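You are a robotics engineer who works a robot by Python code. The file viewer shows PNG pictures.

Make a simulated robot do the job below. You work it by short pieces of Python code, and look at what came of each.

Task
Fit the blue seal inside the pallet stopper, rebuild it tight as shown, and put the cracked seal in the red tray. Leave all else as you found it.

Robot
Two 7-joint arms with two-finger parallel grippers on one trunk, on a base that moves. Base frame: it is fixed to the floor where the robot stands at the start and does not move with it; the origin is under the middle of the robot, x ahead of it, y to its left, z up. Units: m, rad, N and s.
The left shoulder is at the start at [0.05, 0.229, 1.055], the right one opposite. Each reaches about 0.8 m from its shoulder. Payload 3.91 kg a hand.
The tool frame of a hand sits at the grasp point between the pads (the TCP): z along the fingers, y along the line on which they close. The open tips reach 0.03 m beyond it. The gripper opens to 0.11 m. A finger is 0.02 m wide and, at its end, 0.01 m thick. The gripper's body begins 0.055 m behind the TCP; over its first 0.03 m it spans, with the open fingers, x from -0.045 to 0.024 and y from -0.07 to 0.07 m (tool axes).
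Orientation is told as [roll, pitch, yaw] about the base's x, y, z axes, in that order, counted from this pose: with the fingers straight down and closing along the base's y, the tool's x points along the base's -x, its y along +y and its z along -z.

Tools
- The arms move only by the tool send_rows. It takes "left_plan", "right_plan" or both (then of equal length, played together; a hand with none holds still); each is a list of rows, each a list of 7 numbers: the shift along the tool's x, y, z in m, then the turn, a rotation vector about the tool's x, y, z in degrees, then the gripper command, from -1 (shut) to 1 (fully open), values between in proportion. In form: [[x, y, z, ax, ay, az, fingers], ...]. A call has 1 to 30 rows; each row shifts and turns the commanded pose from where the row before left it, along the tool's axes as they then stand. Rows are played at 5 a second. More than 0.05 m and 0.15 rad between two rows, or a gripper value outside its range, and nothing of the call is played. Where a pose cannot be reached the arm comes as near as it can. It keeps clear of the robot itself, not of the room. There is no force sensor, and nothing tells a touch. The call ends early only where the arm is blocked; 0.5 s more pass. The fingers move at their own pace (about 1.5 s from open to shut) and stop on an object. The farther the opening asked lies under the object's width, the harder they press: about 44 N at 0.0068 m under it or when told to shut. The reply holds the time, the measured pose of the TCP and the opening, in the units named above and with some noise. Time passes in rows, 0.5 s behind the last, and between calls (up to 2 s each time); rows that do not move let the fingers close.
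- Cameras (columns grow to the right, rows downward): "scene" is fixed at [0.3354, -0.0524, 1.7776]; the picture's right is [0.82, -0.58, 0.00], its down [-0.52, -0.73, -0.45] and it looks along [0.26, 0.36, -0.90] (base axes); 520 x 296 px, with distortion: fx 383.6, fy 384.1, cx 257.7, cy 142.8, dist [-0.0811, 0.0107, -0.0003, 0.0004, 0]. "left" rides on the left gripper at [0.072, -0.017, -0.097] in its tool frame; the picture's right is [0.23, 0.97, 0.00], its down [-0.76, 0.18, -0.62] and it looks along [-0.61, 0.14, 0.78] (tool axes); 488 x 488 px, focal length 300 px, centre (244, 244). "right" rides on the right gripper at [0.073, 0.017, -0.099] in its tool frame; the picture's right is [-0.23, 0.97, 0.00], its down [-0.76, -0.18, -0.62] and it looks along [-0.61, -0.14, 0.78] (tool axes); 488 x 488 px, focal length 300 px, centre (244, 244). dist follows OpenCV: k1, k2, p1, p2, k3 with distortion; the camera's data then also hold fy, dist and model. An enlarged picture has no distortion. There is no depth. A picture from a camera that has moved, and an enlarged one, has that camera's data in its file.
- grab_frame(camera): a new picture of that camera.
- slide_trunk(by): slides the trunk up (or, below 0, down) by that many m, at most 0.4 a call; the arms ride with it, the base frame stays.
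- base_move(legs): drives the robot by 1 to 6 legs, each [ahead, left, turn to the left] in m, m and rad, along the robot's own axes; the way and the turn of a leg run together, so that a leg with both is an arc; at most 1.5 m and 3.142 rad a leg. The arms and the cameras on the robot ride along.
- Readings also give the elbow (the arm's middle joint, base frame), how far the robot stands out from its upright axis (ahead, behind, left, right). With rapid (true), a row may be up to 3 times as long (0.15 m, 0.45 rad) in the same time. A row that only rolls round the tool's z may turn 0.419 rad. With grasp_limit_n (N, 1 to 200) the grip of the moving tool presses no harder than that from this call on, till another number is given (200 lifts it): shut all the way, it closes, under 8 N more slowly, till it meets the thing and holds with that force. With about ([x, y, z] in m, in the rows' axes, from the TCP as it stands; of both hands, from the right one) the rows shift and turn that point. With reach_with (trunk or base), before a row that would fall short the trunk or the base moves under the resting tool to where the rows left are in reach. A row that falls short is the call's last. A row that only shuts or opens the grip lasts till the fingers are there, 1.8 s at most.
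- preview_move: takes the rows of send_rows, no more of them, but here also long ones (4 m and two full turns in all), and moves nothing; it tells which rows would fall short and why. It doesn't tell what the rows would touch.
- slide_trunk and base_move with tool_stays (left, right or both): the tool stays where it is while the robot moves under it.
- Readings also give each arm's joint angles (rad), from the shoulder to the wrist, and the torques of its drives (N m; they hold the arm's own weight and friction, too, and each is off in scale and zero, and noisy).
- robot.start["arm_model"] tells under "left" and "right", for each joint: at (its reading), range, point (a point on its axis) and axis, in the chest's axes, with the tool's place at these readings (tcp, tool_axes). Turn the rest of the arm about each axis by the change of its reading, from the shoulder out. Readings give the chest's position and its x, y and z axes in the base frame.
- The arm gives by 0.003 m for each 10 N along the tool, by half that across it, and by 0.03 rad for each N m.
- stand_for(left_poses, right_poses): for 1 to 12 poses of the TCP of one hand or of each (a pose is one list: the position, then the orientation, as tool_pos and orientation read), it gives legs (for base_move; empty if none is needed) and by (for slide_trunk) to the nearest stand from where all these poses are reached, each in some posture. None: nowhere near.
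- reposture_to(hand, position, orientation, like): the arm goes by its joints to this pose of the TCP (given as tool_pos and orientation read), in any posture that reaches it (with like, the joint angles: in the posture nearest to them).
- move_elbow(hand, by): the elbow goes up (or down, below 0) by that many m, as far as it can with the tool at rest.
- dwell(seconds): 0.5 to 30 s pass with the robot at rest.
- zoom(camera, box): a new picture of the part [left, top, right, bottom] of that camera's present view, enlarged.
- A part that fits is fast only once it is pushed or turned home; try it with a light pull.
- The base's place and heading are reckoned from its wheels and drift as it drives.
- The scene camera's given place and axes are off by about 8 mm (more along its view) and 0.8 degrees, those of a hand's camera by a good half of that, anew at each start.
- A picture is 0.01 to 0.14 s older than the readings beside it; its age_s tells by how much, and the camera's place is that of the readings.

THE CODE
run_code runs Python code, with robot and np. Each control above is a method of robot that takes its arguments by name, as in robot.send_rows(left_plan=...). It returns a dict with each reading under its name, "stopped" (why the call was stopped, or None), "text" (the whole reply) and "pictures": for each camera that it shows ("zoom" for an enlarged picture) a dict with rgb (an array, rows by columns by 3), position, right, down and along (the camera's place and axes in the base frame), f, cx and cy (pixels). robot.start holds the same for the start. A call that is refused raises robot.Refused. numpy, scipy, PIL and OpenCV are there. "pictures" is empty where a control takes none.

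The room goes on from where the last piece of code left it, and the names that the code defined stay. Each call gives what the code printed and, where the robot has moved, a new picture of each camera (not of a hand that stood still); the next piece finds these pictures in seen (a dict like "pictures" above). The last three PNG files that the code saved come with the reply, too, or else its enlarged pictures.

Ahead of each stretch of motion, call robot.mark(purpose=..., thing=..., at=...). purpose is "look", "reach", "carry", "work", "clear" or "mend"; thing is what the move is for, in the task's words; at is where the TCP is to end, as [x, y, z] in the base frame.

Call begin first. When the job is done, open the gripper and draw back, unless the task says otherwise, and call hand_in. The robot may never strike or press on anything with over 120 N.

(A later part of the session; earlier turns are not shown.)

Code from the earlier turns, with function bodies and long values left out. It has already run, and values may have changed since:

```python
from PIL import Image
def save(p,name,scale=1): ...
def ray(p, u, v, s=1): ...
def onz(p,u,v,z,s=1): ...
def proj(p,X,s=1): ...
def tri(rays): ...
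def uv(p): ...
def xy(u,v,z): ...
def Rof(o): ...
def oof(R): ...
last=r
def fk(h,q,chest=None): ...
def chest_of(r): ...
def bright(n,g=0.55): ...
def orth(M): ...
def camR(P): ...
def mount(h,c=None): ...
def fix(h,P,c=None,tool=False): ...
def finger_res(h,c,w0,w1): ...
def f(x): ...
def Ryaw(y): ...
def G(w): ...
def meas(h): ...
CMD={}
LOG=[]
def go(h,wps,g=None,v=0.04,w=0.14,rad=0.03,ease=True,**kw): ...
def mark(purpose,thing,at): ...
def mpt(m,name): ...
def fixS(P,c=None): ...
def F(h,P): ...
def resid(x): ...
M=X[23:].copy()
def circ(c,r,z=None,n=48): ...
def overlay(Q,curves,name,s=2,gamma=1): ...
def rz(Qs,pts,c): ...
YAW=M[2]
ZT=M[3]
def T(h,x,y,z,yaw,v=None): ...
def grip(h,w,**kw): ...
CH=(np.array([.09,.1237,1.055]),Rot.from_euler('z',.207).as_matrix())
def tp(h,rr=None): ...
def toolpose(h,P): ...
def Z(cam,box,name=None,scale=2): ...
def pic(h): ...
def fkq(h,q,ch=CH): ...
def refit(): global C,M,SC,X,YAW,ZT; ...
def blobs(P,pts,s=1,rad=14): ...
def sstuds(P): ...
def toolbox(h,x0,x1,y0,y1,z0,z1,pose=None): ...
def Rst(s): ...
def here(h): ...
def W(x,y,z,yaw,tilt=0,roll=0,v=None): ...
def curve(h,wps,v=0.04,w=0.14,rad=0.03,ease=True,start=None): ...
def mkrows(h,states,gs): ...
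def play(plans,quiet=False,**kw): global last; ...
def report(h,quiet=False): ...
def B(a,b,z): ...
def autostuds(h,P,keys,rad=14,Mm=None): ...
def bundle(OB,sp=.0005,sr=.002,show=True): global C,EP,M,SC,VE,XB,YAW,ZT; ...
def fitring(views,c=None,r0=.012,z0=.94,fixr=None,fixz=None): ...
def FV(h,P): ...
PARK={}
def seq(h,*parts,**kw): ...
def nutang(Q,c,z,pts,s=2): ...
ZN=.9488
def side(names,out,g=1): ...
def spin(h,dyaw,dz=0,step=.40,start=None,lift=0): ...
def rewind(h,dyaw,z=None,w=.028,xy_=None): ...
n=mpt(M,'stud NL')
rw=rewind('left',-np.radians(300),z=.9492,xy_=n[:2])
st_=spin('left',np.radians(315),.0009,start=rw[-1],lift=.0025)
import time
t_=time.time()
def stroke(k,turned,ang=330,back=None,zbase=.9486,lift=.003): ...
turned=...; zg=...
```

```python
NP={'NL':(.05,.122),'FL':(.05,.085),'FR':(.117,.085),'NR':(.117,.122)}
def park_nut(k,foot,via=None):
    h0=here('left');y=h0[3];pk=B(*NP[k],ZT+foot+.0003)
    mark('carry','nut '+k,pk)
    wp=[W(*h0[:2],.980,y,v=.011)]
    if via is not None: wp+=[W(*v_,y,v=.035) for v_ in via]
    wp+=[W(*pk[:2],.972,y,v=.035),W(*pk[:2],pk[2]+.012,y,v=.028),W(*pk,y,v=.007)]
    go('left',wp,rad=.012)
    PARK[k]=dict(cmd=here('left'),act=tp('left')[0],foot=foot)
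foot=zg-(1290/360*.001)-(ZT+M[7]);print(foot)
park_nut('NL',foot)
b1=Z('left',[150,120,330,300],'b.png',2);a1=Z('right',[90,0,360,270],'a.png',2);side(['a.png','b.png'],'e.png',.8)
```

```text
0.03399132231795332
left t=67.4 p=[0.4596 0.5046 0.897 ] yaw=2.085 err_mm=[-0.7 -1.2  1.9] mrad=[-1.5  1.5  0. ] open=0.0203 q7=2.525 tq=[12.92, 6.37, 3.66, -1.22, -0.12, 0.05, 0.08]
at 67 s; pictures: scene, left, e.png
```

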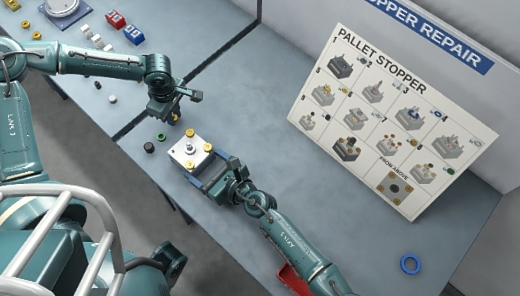

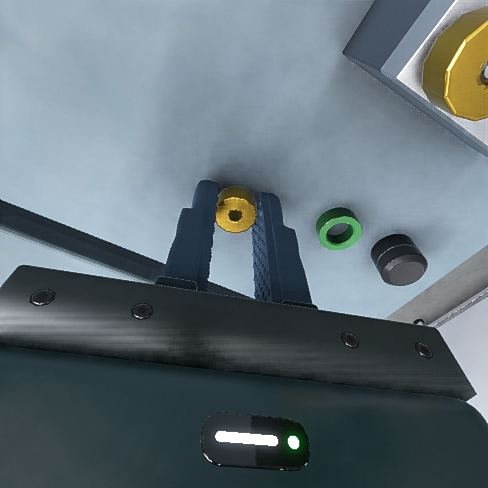

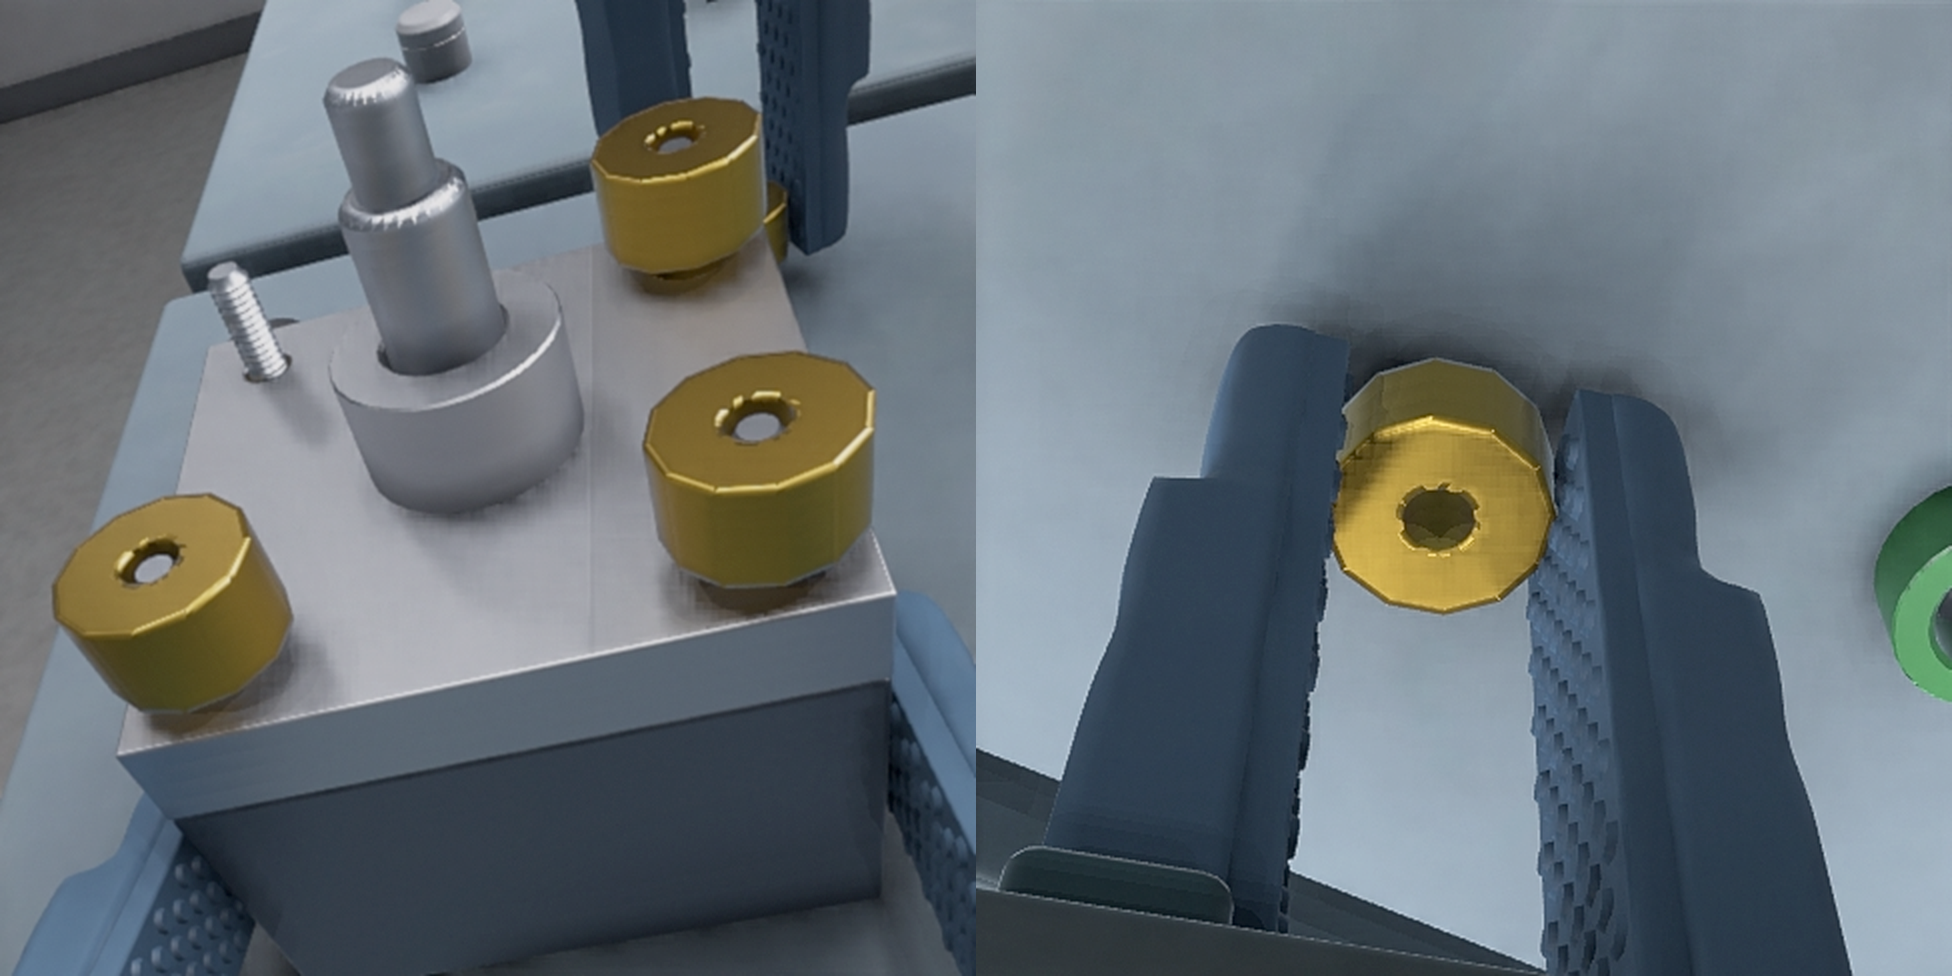

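```python
for e in LOG[3:]:
    print(e[0],e[1],'read-fk',((e[4]-e[2])*1e3).round(1),'chest',((np.array(e[8])-CH[0])*1e3).round(1))
print(last['text'])
```

```text
left 6.0 read-fk [-0.3  0.2  1.2] chest [0.1 0.1 0.2]
left 6.9 read-fk [ 0.3  0.3 -0.3] chest [0.3 0.1 0.1]
left 7.8 read-fk [-0.1  0.5  0.1] chest [0.4 0.3 0.1]
left 11.5 read-fk [-0.3  0.7 -1.3] chest [ 0.   0.5 -0.6]
right 11.5 read-fk [ 0.7 -0.4 -1.8] chest [ 0.   0.5 -0.6]
right 13.7 read-fk [ 0.8  0.1 -0.9] chest [ 0.   0.5 -0.6]
left 13.7 read-fk [-0.5  0.4 -1.4] chest [ 0.   0.5 -0.6]
left 15.2 read-fk [-1.   0.1 -0.5] chest [-0.1  0.5 -0.6]
right 15.2 read-fk [ 0.5  0.2 -0.9] chest [-0.1  0.5 -0.6]
left 17.8 read-fk [ 0.4  0.6 -1.3] chest [-0.1  0.6 -0.1]
left 18.4 read-fk [0.9 0.4 0.5] chest [ 0.   0.5 -0.1]
left 20.9 read-fk [ 0.5 -0.1  0.3] chest [ 0.   0.5 -0.2]
left 21.7 read-fk [ 0.5 -0.   0.4] chest [ 0.   0.6 -0.2]
left 24.5 read-fk [ 0.2  0.2 -1.2] chest [ 0.   0.5 -0.5]
left 25.1 read-fk [ 0.9 -0.1 -0.7] chest [ 0.   0.6 -0.5]
left 28.6 read-fk [ 1.2 -0.6  1.2] chest [ 1.1 -1.5  1.1]
left 29.4 read-fk [ 1.3 -0.4  1.3] chest [ 1.1 -1.4  1.1]
left 31.0 read-fk [ 0.4 -0.3  0.8] chest [ 0.8 -1.4  0.8]
right 31.0 read-fk [0.  0.3 0.4] chest [ 0.8 -1.4  0.8]
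left 33.6 read-fk [ 1.7 -0.2 -0.6] chest [ 1.4 -1.3  0.6]
right 33.6 read-fk [0.8 0.4 0.2] chest [ 1.4 -1.3  0.6]
left 37.6 read-fk [-0.5 -0.4 -1.1] chest [-0.6 -0.4  0.1]
left 41.0 read-fk [ 2.5  1.5 -1.8] chest [-0.2 -0.2  0.1]
left 45.2 read-fk [ 1.8  1.2 -0.9] chest [-0.2 -0.4  0. ]
left 48.9 read-fk [-0.1  1.   0.2] chest [ 0.1 -0.1 -0.2]
left 53.1 read-fk [-0.3 -0.1  0.3] chest [ 0.1  0.2 -0.2]
left 56.8 read-fk [-0.1 -1.   0.3] chest [ 0.5  0.3 -0.1]
left 60.9 read-fk [ 0.  -0.8  0.8] chest [0.2 0.1 0.2]
left 65.1 read-fk [-0.6 -0.4 -0.5] chest [0.2 0.1 0.1]
left 67.4 read-fk [ 0.7 -0.1 -0.8] chest [-0.4 -0.3  0.8]
time_s: 67.4
left_tool_pos: [0.4603, 0.5045, 0.8962]
left_orientation: [0.001, 0.003, 2.087]
left_opening: 0.0203
left_joint angles: [-0.738, 2.318, 0.55, 1.857, 2.03, -1.138, 2.525]
left_joint torques: [12.92, 6.37, 3.66, -1.22, -0.12, 0.05, 0.08]
left_elbow: [0.2036, 0.6098, 1.2069]
right_tool_pos: [0.4557, 0.3299, 0.8913]
right_orientation: [0.001, 1.274, -1.324]
right_opening: 0.084
right_joint angles: [1.436, 0.433, -1.759, 1.801, -0.602, 0.223, -1.201]
right_joint torques: [14.19, -1.1, 5.3, 1.59, 0.18, -0.28, 0.33]
right_elbow: [0.4916, -0.143, 1.0145]
left joints allow a turn about the tool's z of: [5.585, -0.524]
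trunk travel left (down, up): [-0.275, 0.228]
robot x, y, heading: [0.0935, 0.1214, 0.213]
stands out: [0.503, 0.295, 0.524, 0.4]
chest position: [0.0896, 0.1234, 1.0558]
chest axes: [[0.9786, 0.2056, -0.0002], [-0.2056, 0.9786, -0.0001], [0.0002, 0.0001, 1.0]]
at 67 s; pictures: none, as the robot has not moved
```

```python
def stud_in_tool(zs,rad=26,name=None):
    """where the stud top under the left hand lies, in base xy relative to the TCP"""
    P=Z('left',[190,170,280,260],name,2);Qt=fix('left',P,tool=True);zt_=here('left')[2]-zs
    b=blobs(P,proj(Qt,[[0,0,zt_]]),rad=48)[0]
    o,d=ray(Qt,*b);pt=o+d*(zt_-o[2])/d[2]
    return (Rst(here('left'))@pt)[:2],P
def to_nut(k,y0,via=None,name='b.png'):
    h0=here('left');n=mpt(M,'stud '+k)
    mark('clear','nut',h0+[0,0,.03,0,0,0]);grip('left',.030,quiet=True)
    mark('reach','nut '+k,[n[0],n[1],ZN])
    dy=y0-h0[3]
    wp=[W(*h0[:2],.925,h0[3],v=.016),W(*h0[:2],.98,h0[3]+dy*.3,v=.03)]
    if via is not None: wp+=[W(*via,h0[3]+dy*.65,v=.03)]
    wp+=[W(*n[:2],.98,y0,v=.03),W(*n[:2],ZN,y0,v=.011)]
    go('left',wp,g=G(.030),w=.40,rad=.008,rapid=True)
    off,P=stud_in_tool(n[2],name=name);print('stud - TCP mm',off*1e3,'-> cmd frame',here('left')[:2]+off-n[:2]);return off
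off=to_nut('FL',YAW-np.radians(195))
a1=Z('right',[90,0,360,270],'a.png',2);side(['a.png','b.png'],'e.png',.8)
```

```text
left t=72.2 p=[0.4638 0.4119 0.9517] yaw=-3.153 err_mm=[-0.5 -0.7  2.9] mrad=[0.3 1.9 0. ] open=0.0306 q7=-2.395 tq=[12.85, 2.62, 3.75, -1.05, -0.18, 0.07, 0.07]
stud - TCP mm [-1.4335 -0.2016] -> cmd frame [-0.0014 -0.0002]
at 72 s; pictures: scene, left, e.png
```

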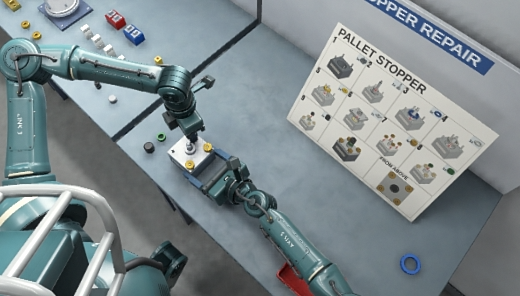

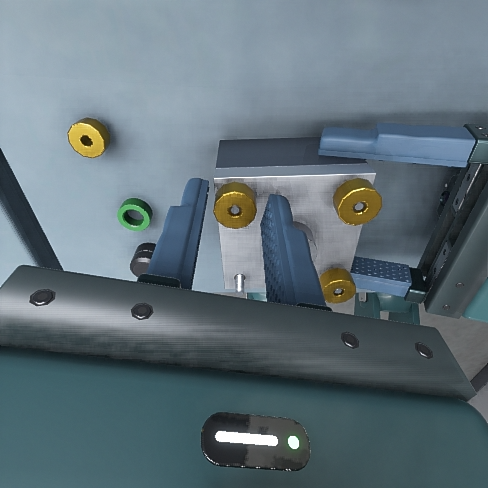

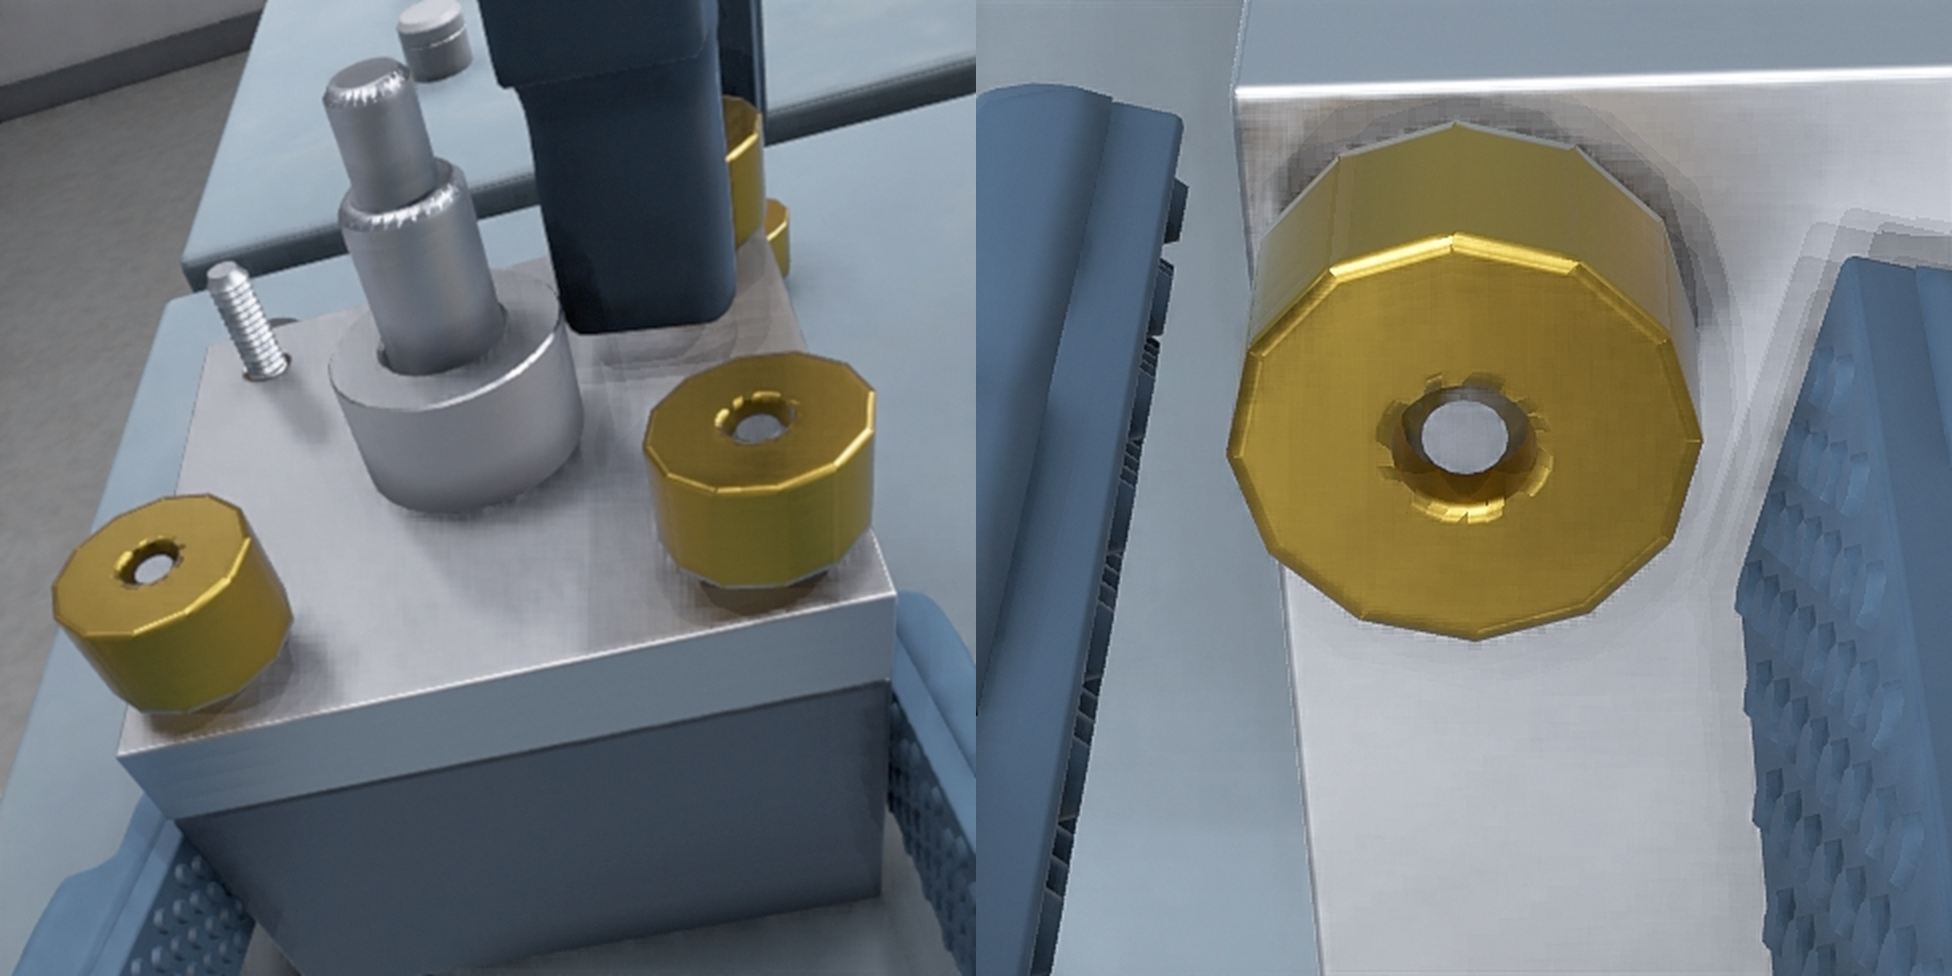

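```python
def turn_strokes(k,angs,backs,sign=1,lift=0,first_open=True,press=0):
    """angs: stroke angles (deg); backs: wind-back before each stroke (0 for the first)"""
    out=[]
    for i,(a,b) in enumerate(zip(angs,backs)):
        s0=here('left');parts=[]
        if b:
            rw=spin('left',-sign*np.radians(b),step=.44,start=s0)
            parts+=[([s0],G(.028)),(rw+[rw[-1]],G(.028))];s0=rw[-1]
        if b or first_open: parts+=[([s0],-1)]
        parts+=[(spin('left',sign*np.radians(a),sign*a/360*.001,step=.44,start=s0,lift=lift if i==len(angs)-1 else 0),-1)]
        seq('left',*parts,rapid=True,quiet=True)
        e=CMD['left']['err'];tq=np.array(last['left_joint torques'])
        print(k,i,'t',last['time_s'],'open',last['left_opening'],'z',round(tp('left')[0][2],4),'err',(e*1e3).round(1),'tq',tq,'q7',last['left_joint angles'][6])
        out.append((tp('left')[0][2],tq))
        if last['stopped']: break
    return out
zg0=tp('left')[0][2]
mark('work','nut FL',here('left')+[0,0,.007,0,0,0])
o=turn_strokes('FL',[300]*5,[0]+[300]*4,lift=.003)
a1=Z('right',[200,0,350,150],'a.png',2);b1=Z('left',[190,170,280,260],'b.png',2);side(['a.png','b.png'],'e.png',.8)
```

```text
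FL 0 t 75.7 open 0.0203 z 0.9501 err [-0.1  0.6  0.5  4.8  1.8  8.7] tq [13.8   5.33  4.63 -1.88  0.86  0.55  0.03] q7 2.754
FL 1 t 82.5 open 0.0203 z 0.9527 err [ 0.4 -0.2  2.2  1.5  1.4  7.8] tq [12.81  4.96  3.2  -0.94  0.72  0.03  0.12] q7 2.744
FL 2 t 89.4 open 0.0203 z 0.9534 err [0.5 0.5 2.1 0.6 3.  3.8] tq [13.87  3.77  4.09 -2.89 -0.01  0.14 -0.03] q7 2.735
FL 3 t 96.1 open 0.0203 z 0.9542 err [-0.  -0.2  2.1  1.7  1.6  4.9] tq [14.05  4.04  3.79 -2.64  0.02  0.01  0.05] q7 2.744
FL 4 t 102.8 open 0.0203 z 0.9579 err [ 0.8  0.1  1.9 -1.1  0.8  3. ] tq [13.37  4.2   3.65 -2.18 -0.1   0.07  0.01] q7 2.737
at 103 s; pictures: scene, left, e.png
```

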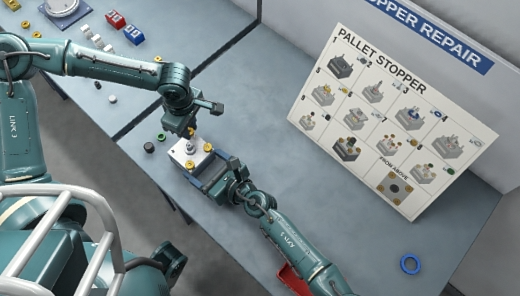

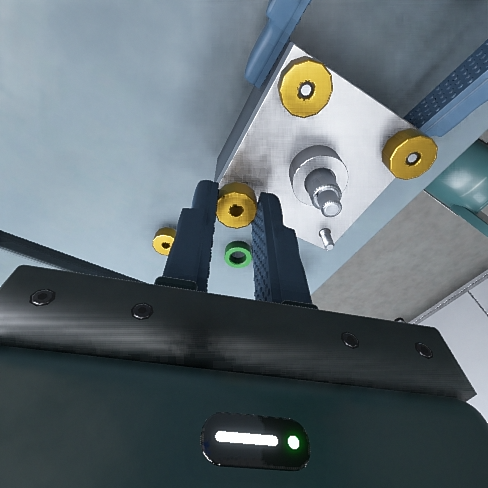

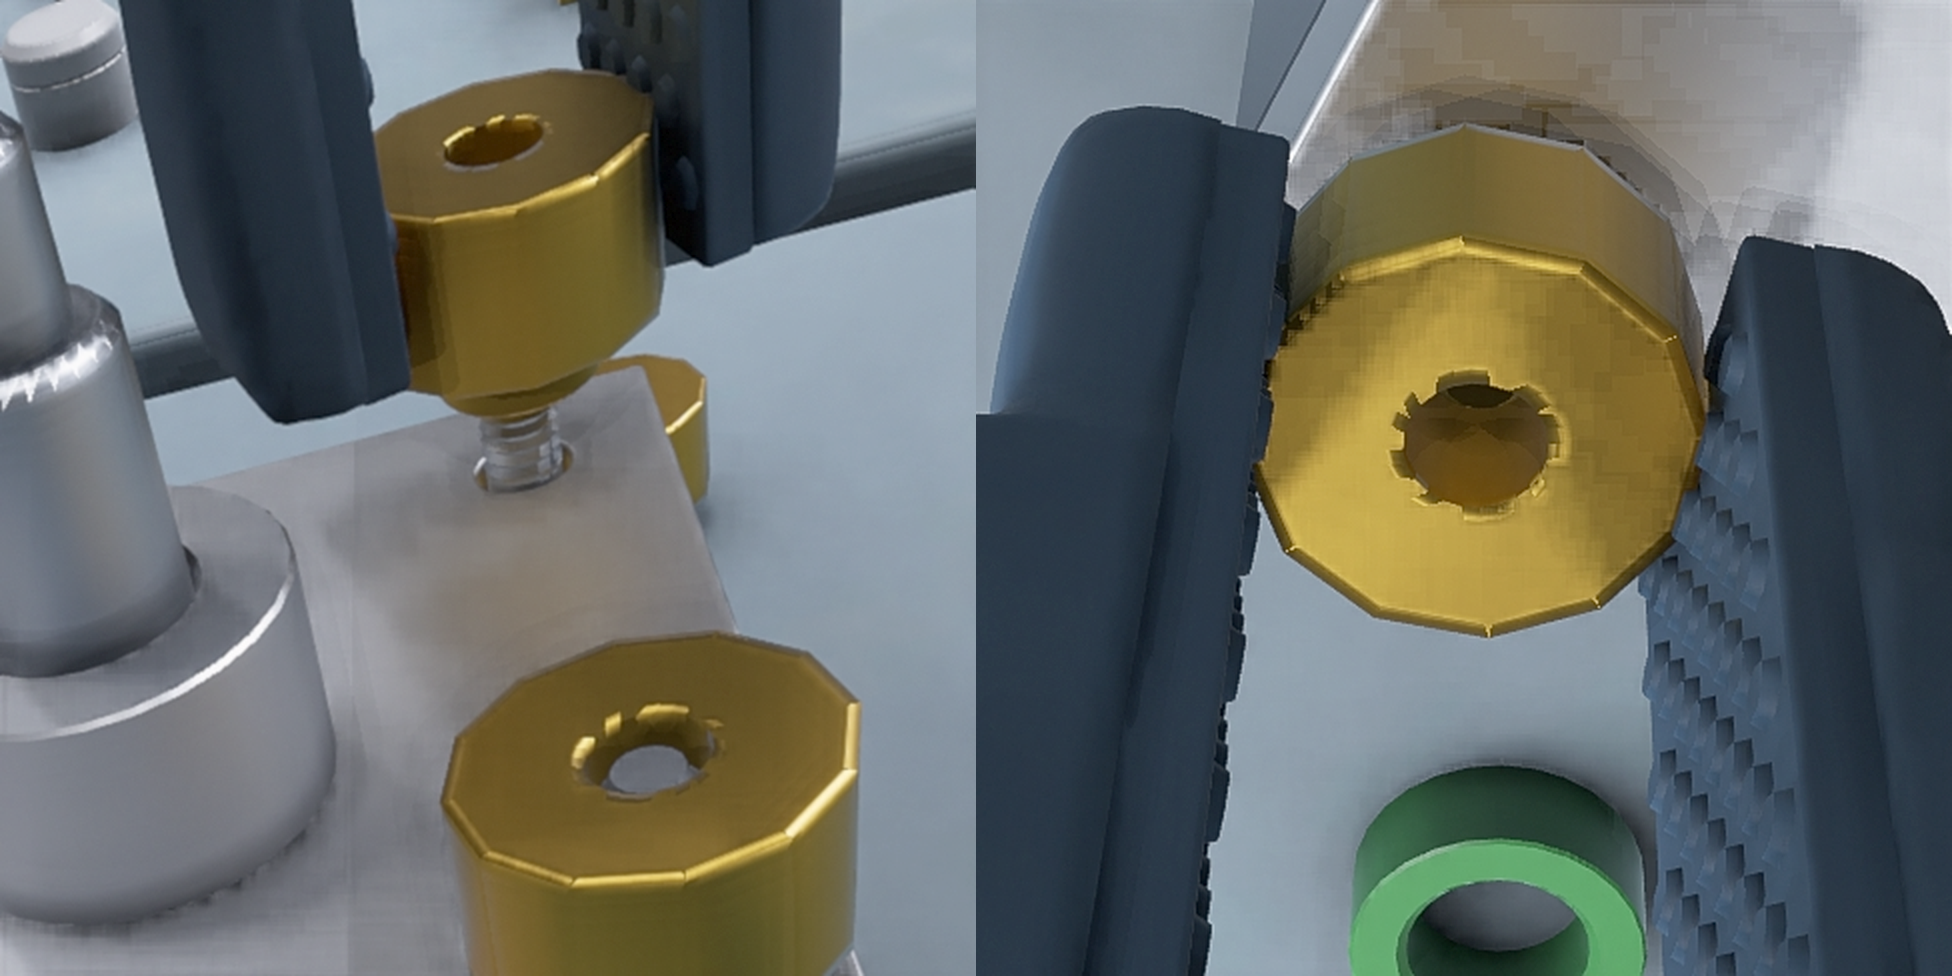

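```python
BZ=.002
def park_nut(k,foot,via=None):
    h0=here('left');y=h0[3];pk=B(*NP[k],ZT+foot-BZ-.0003)
    mark('carry','nut '+k,pk)
    wp=[W(*h0[:2],.980,y,v=.011)]
    if via is not None: wp+=[W(*v_,y,v=.035) for v_ in via]
    wp+=[W(*pk[:2],.972,y,v=.035),W(*pk[:2],pk[2]+.012,y,v=.028),W(*pk,y,v=.007)]
    go('left',wp,rad=.012)
    PARK[k]=dict(cmd=here('left'),act=tp('left')[0],foot=foot)
foot=o[3][0]-1200/360*.001-(ZT+M[7]);print(foot)
park_nut('FL',foot)
b1=Z('left',[120,100,360,340],'b.png',2);a1=Z('scene',[130,100,230,185],'a.png',2);side(['a.png','b.png'],'e.png',.8)
```

```text
0.035314602321540156
left t=104.8 p=[0.4701 0.4705 0.8969] yaw=2.083 err_mm=[0.6 0.6 3. ] mrad=[-1.1 -0.4 -1. ] open=0.0203 q7=2.628 tq=[13.02, 4.42, 3.78, -1.72, -0.1, 0.06, 0.0]
at 105 s; pictures: scene, left
```

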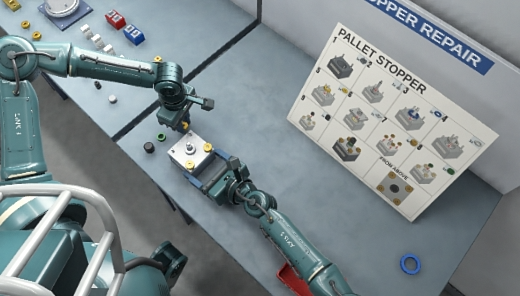

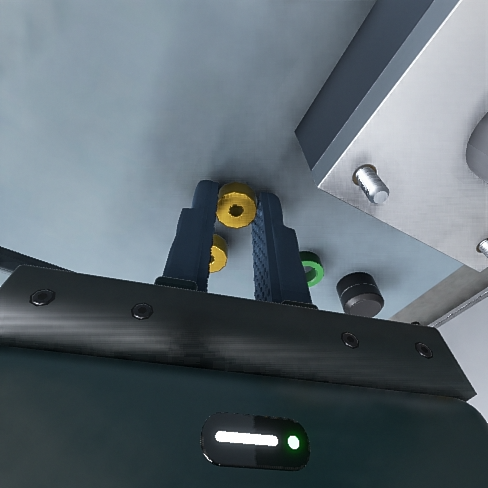

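```python
def stud_in_tool(zs,rad=26,name=None):
    P=Z('left',[190,170,280,260],name,2);Qt=fix('left',P,tool=True);zt_=tp('left')[0][2]-zs
    b=blobs(P,proj(Qt,[[0,0,zt_]]),rad=48)[0]
    o,d=ray(Qt,*b);pt=o+d*(zt_-o[2])/d[2]
    return (Rst(here('left'))@pt)[:2],P
NPIC=[0]
def show(*items,g=.8):
    """items: (picture, scale) or arrays; saved side by side under a fresh name"""
    ims=[]
    for it in items:
        if isinstance(it,dict):
            im=Image.fromarray(it['rgb']);sc=2;im=np.array(im.resize((im.width*sc,im.height*sc),Image.LANCZOS))
        else: im=it
        ims.append(im)
    hh=max(i.shape[0] for i in ims);ims=[np.pad(i,((0,hh-i.shape[0]),(0,0),(0,0))) for i in ims]
    NPIC[0]+=1;Image.fromarray(((np.hstack(ims)/255.)**g*255).astype(np.uint8)).save(f'v{NPIC[0]}.png')
ZN=.9468
off=to_nut('FR',YAW-np.radians(195),via=B(.055,.01,.985),name=None)
show(Z('right',[90,0,360,270]),Z('left',[190,170,280,260]));show(Z('scene',[140,90,260,200]))
```

```text
left t=109.6 p=[0.4804 0.3529 0.951 ] yaw=-3.153 err_mm=[ 0.9 -0.1  4.2] mrad=[1.4 1.2 0.9] open=0.0304 q7=-2.269 tq=[14.18, 0.57, 3.71, -1.28, -0.12, 0.03, 0.07]
stud - TCP mm [-0.5579 -0.4001] -> cmd frame [-0.0006 -0.0004]
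at 110 s; pictures: scene, left, v1.png, v2.png
```

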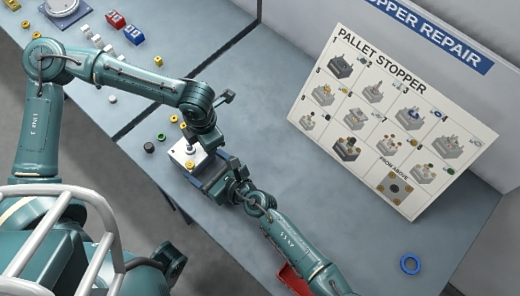

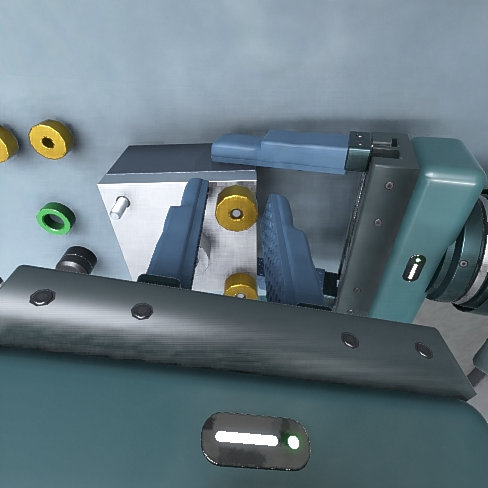

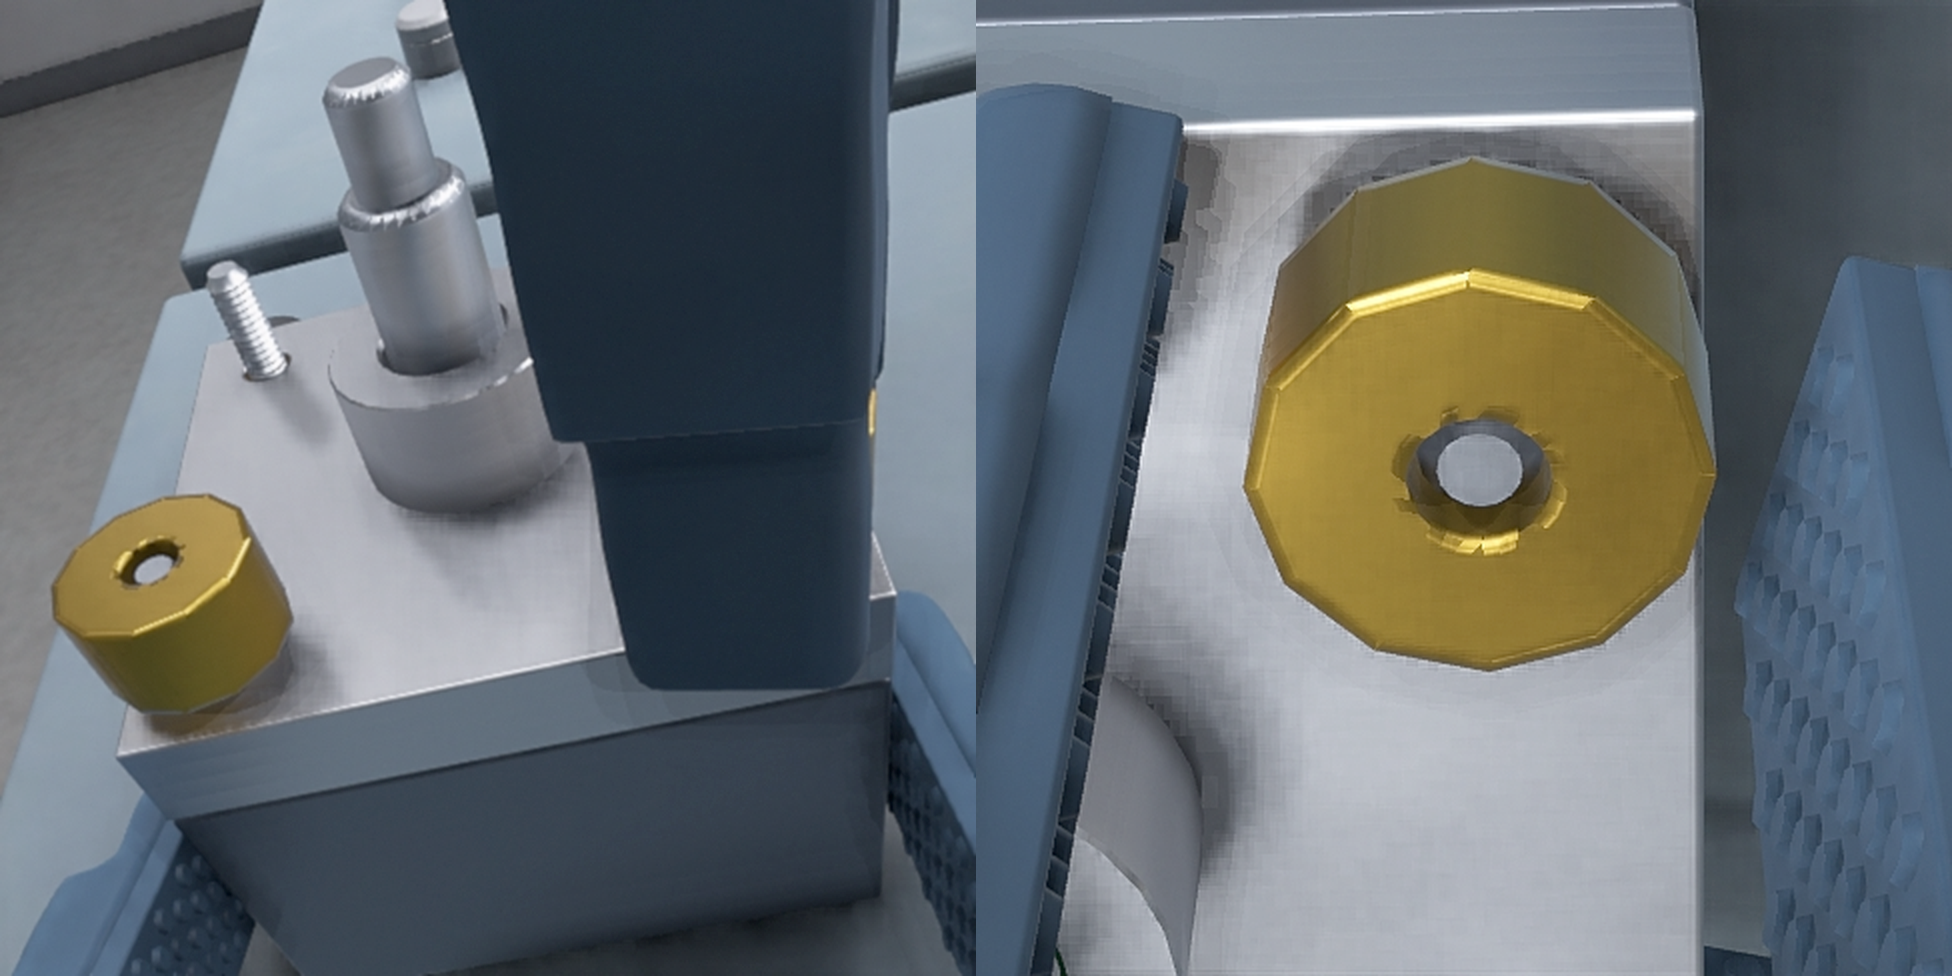

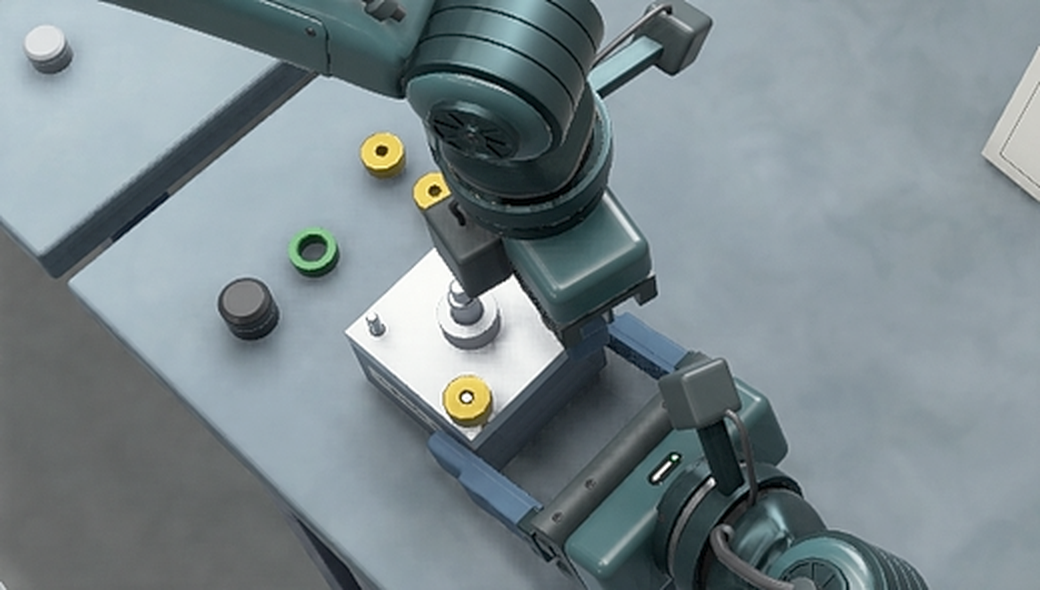

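```python
pv=robot.preview_move(left_plan=mkrows('left',spin('left',np.radians(300),step=.4),-1))['text'];print(pv)
if 'every row' in pv:
    mark('work','nut FR',here('left')+[0,0,.007,0,0,0])
    o=turn_strokes('FR',[300]*5,[0]+[300]*4,lift=.003);report('right')
    show(Z('right',[90,0,360,270]),Z('left',[190,170,280,260]))
```

```text
every row is in reach
FR 0 t 113.2 open 0.0205 z 0.9506 err [ 0.2 -0.5  2.9 -2.8  1.7  4.1] tq [13.93  2.28  3.19 -2.02 -0.13  0.    0.06] q7 2.915
FR 1 t 119.8 open 0.0205 z 0.9511 err [-0.3  0.1  2.7  3.8  3.6  3.6] tq [14.55  1.49  4.07 -2.38 -0.3   0.02  0.04] q7 2.915
FR 2 t 126.5 open 0.0205 z 0.9522 err [ 0.3 -0.5  2.9 -0.9 -0.4  0.7] tq [13.95  1.63  3.42 -2.01  0.05  0.04  0.08] q7 2.908
FR 3 t 133.2 open 0.0205 z 0.954 err [-0.2 -0.8  3.9  3.2  3.4  0.4] tq [16.21  0.63  4.41 -3.15  0.13  0.03  0.06] q7 2.908
FR 4 t 139.9 open 0.0205 z 0.9587 err [ 0.4 -0.2  4.7  0.9 -0.1  6.4] tq [14.1   2.    3.33 -1.72  0.01  0.08  0.05] q7 2.906
right t=139.9 p=[0.4541 0.3287 0.8923] yaw=-1.319 err_mm=[ 0.3  0.9 -0.1] mrad=[-2.2  1.1 -2. ] open=0.084 q7=-1.196 tq=[13.18, -0.39, 6.84, 1.48, 0.04, -0.5, -0.1]
at 140 s; pictures: scene, left, v3.png
```

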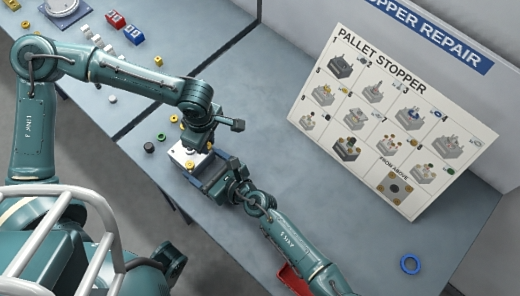

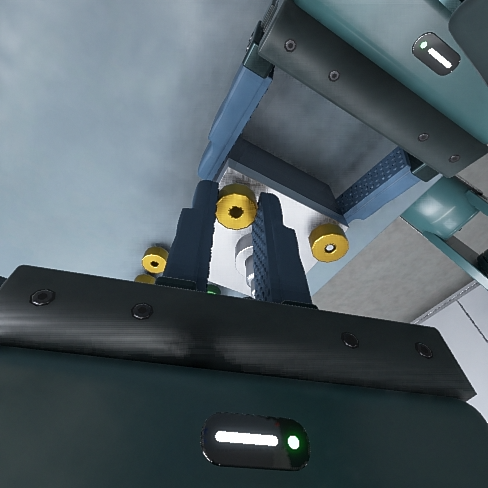

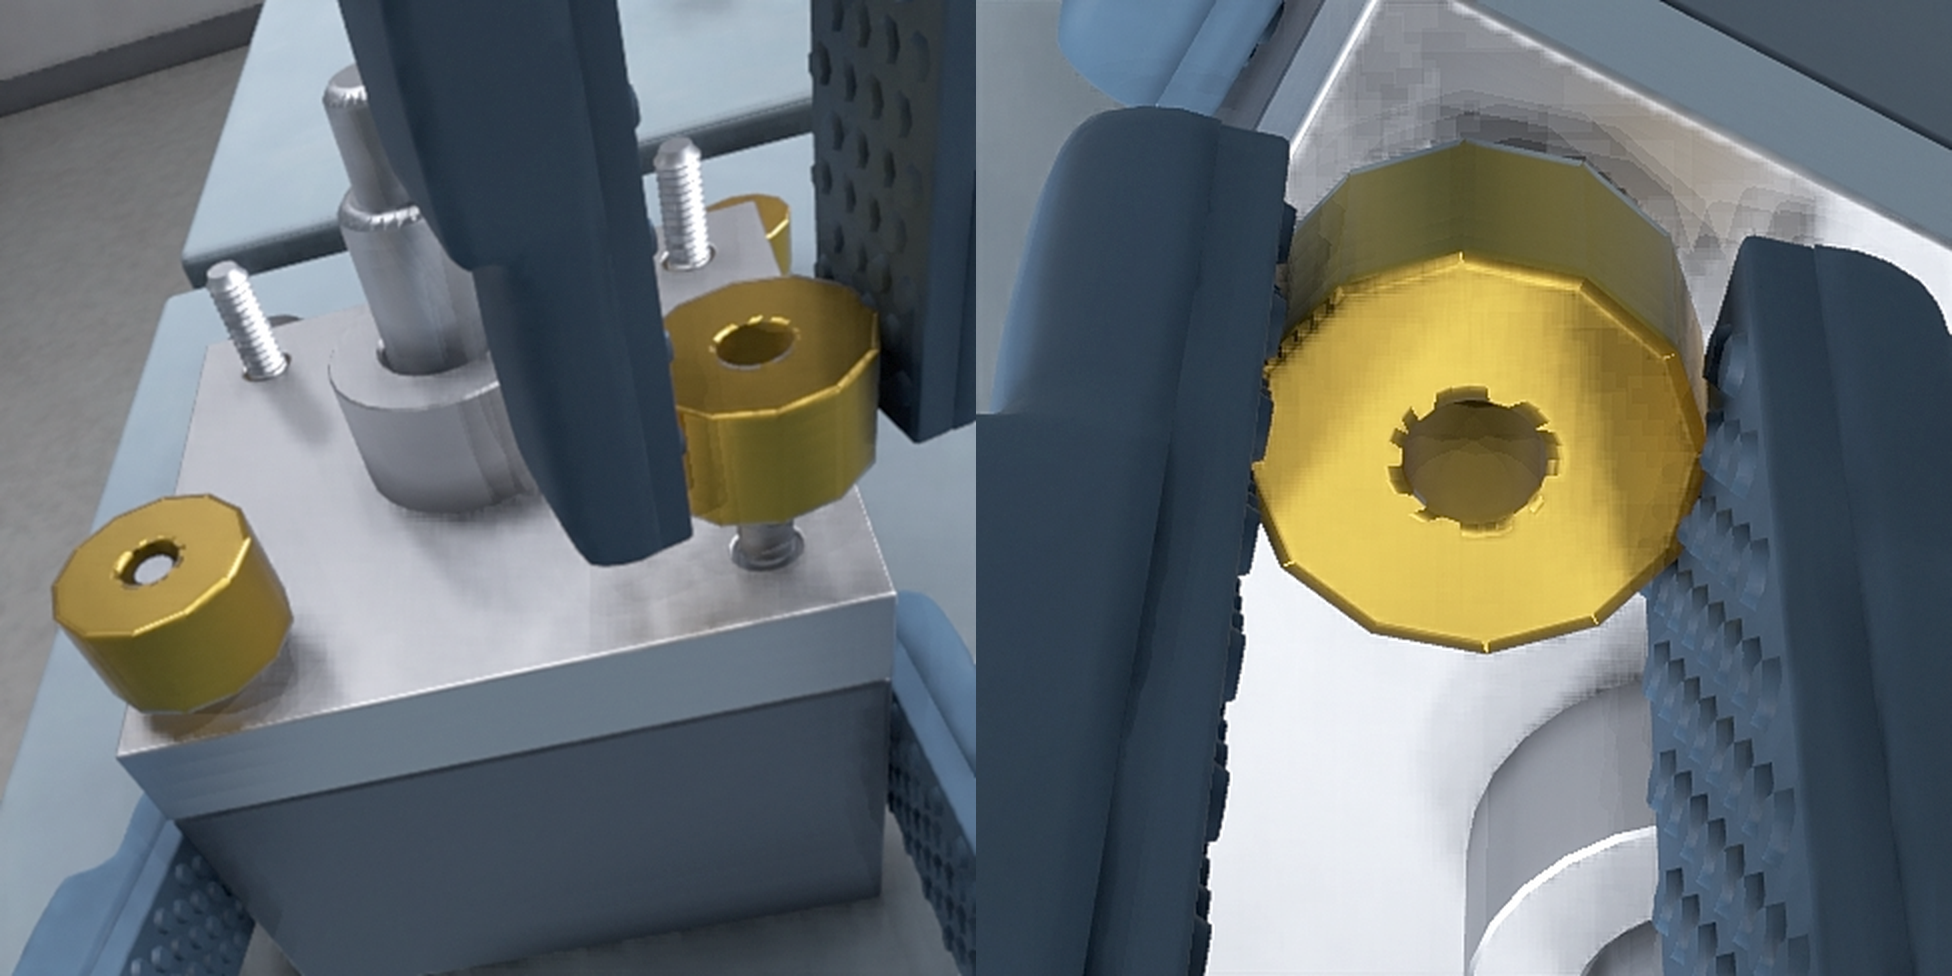

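```python
print(last['left_tool_pos'],tp('left')[0],here('left'),last['chest position'])
BZ=.0046
foot=.035
park_nut('FR',foot)
print(last['left_tool_pos'],last['chest position'])
show(Z('left',[120,100,360,340]))
```

```text
[0.4806, 0.3533, 0.9574] [0.4798 0.3528 0.9587] [0.4794 0.353  0.954  2.0829 0.     0.    ] [0.0902, 0.1247, 1.0544]
left t=142.5 p=[0.5347 0.4858 0.8956] yaw=2.083 err_mm=[ 0.3 -0.7  4.6] mrad=[ 0.4 -0.3  4.1] open=0.0205 q7=2.524 tq=[15.22, 3.29, 3.74, -1.62, -0.03, 0.06, 0.03]
[0.5353, 0.485, 0.8962] [0.0902, 0.1247, 1.0553]
at 142 s; pictures: scene, left, v4.png
```

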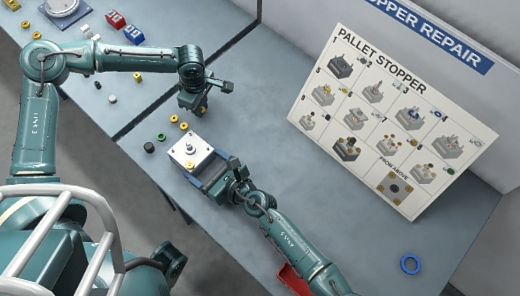

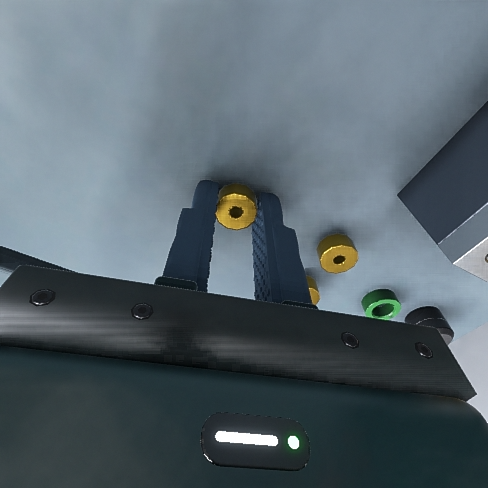

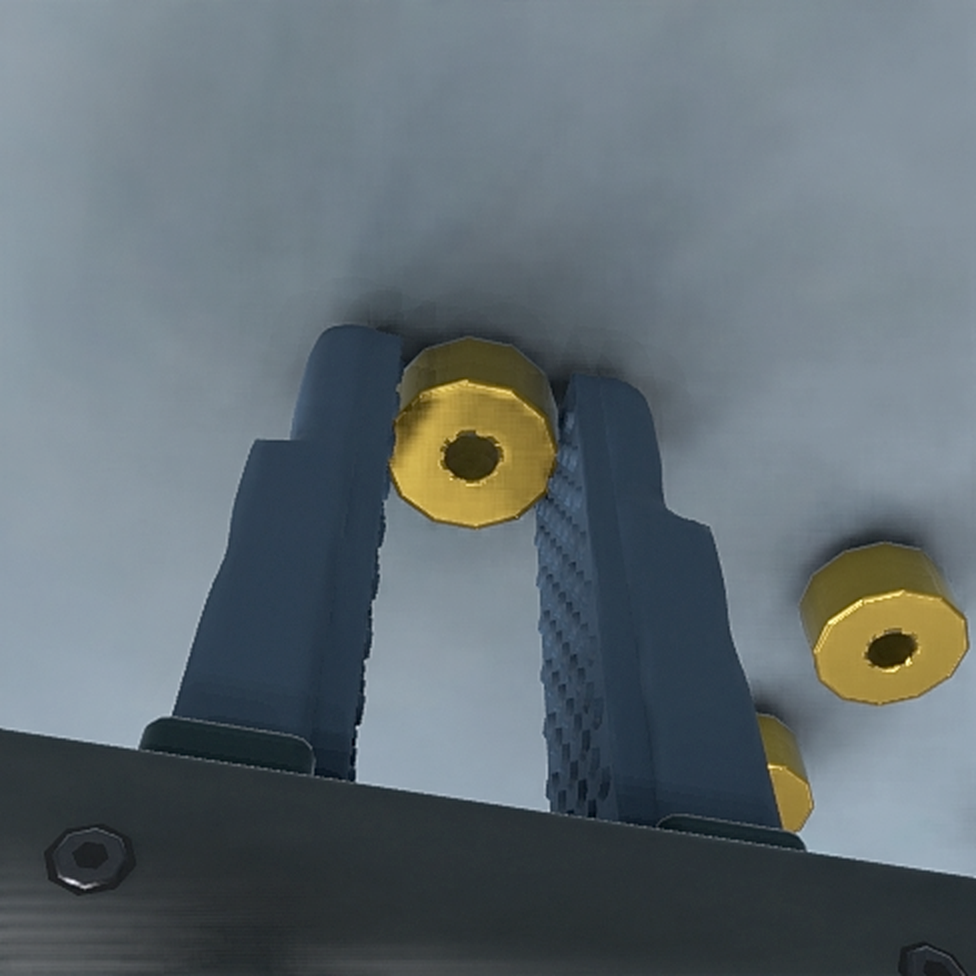

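```python
def resync(h,d):
    CMD[h]['s'][:3]+=d
    for v in PARK.values(): pass
resync('left',np.array([0,0,.0045]));BZ=0;ZN=.9488
def to_nut(k,y0,via=None,hz=.98):
    h0=here('left');n=mpt(M,'stud '+k)
    mark('clear','nut',h0+[0,0,.03,0,0,0]);grip('left',.030,quiet=True)
    mark('reach','nut '+k,[n[0],n[1],ZN])
    dy=y0-h0[3]
    wp=[W(*h0[:2],.925,h0[3],v=.016),W(*h0[:2],.98,h0[3]+dy*.25,v=.03)]
    if via is not None: wp+=[W(*via,h0[3]+dy*.62,v=.03)]
    wp+=[W(*n[:2],hz,y0,v=.03),W(*n[:2],ZN,y0,v=.012)]
    go('left',wp,g=G(.030),w=.40,rad=.008,rapid=True)
    off,P=stud_in_tool(n[2]);print('stud - TCP mm',off*1e3);return off,P
off,P=to_nut('NR',YAW-np.radians(225),via=B(.04,.025,1.008),hz=1.003)
show(Z('right',[90,0,360,270]),P)
print(robot.preview_move(left_plan=mkrows('left',spin('left',np.radians(300),step=.4),-1))['text'])
```

```text
left t=147.8 p=[0.4197 0.3376 0.9486] yaw=-3.677 err_mm=[-0.3 -0.2 -0.2] mrad=[-2.7  2.2  2.5] open=0.0305 q7=-2.625 tq=[11.62, 1.34, 3.81, -1.64, -0.08, -0.01, 0.01]
stud - TCP mm [ 0.5067 -0.175 ]
every row is in reach
at 148 s; pictures: scene, left, v5.png
```

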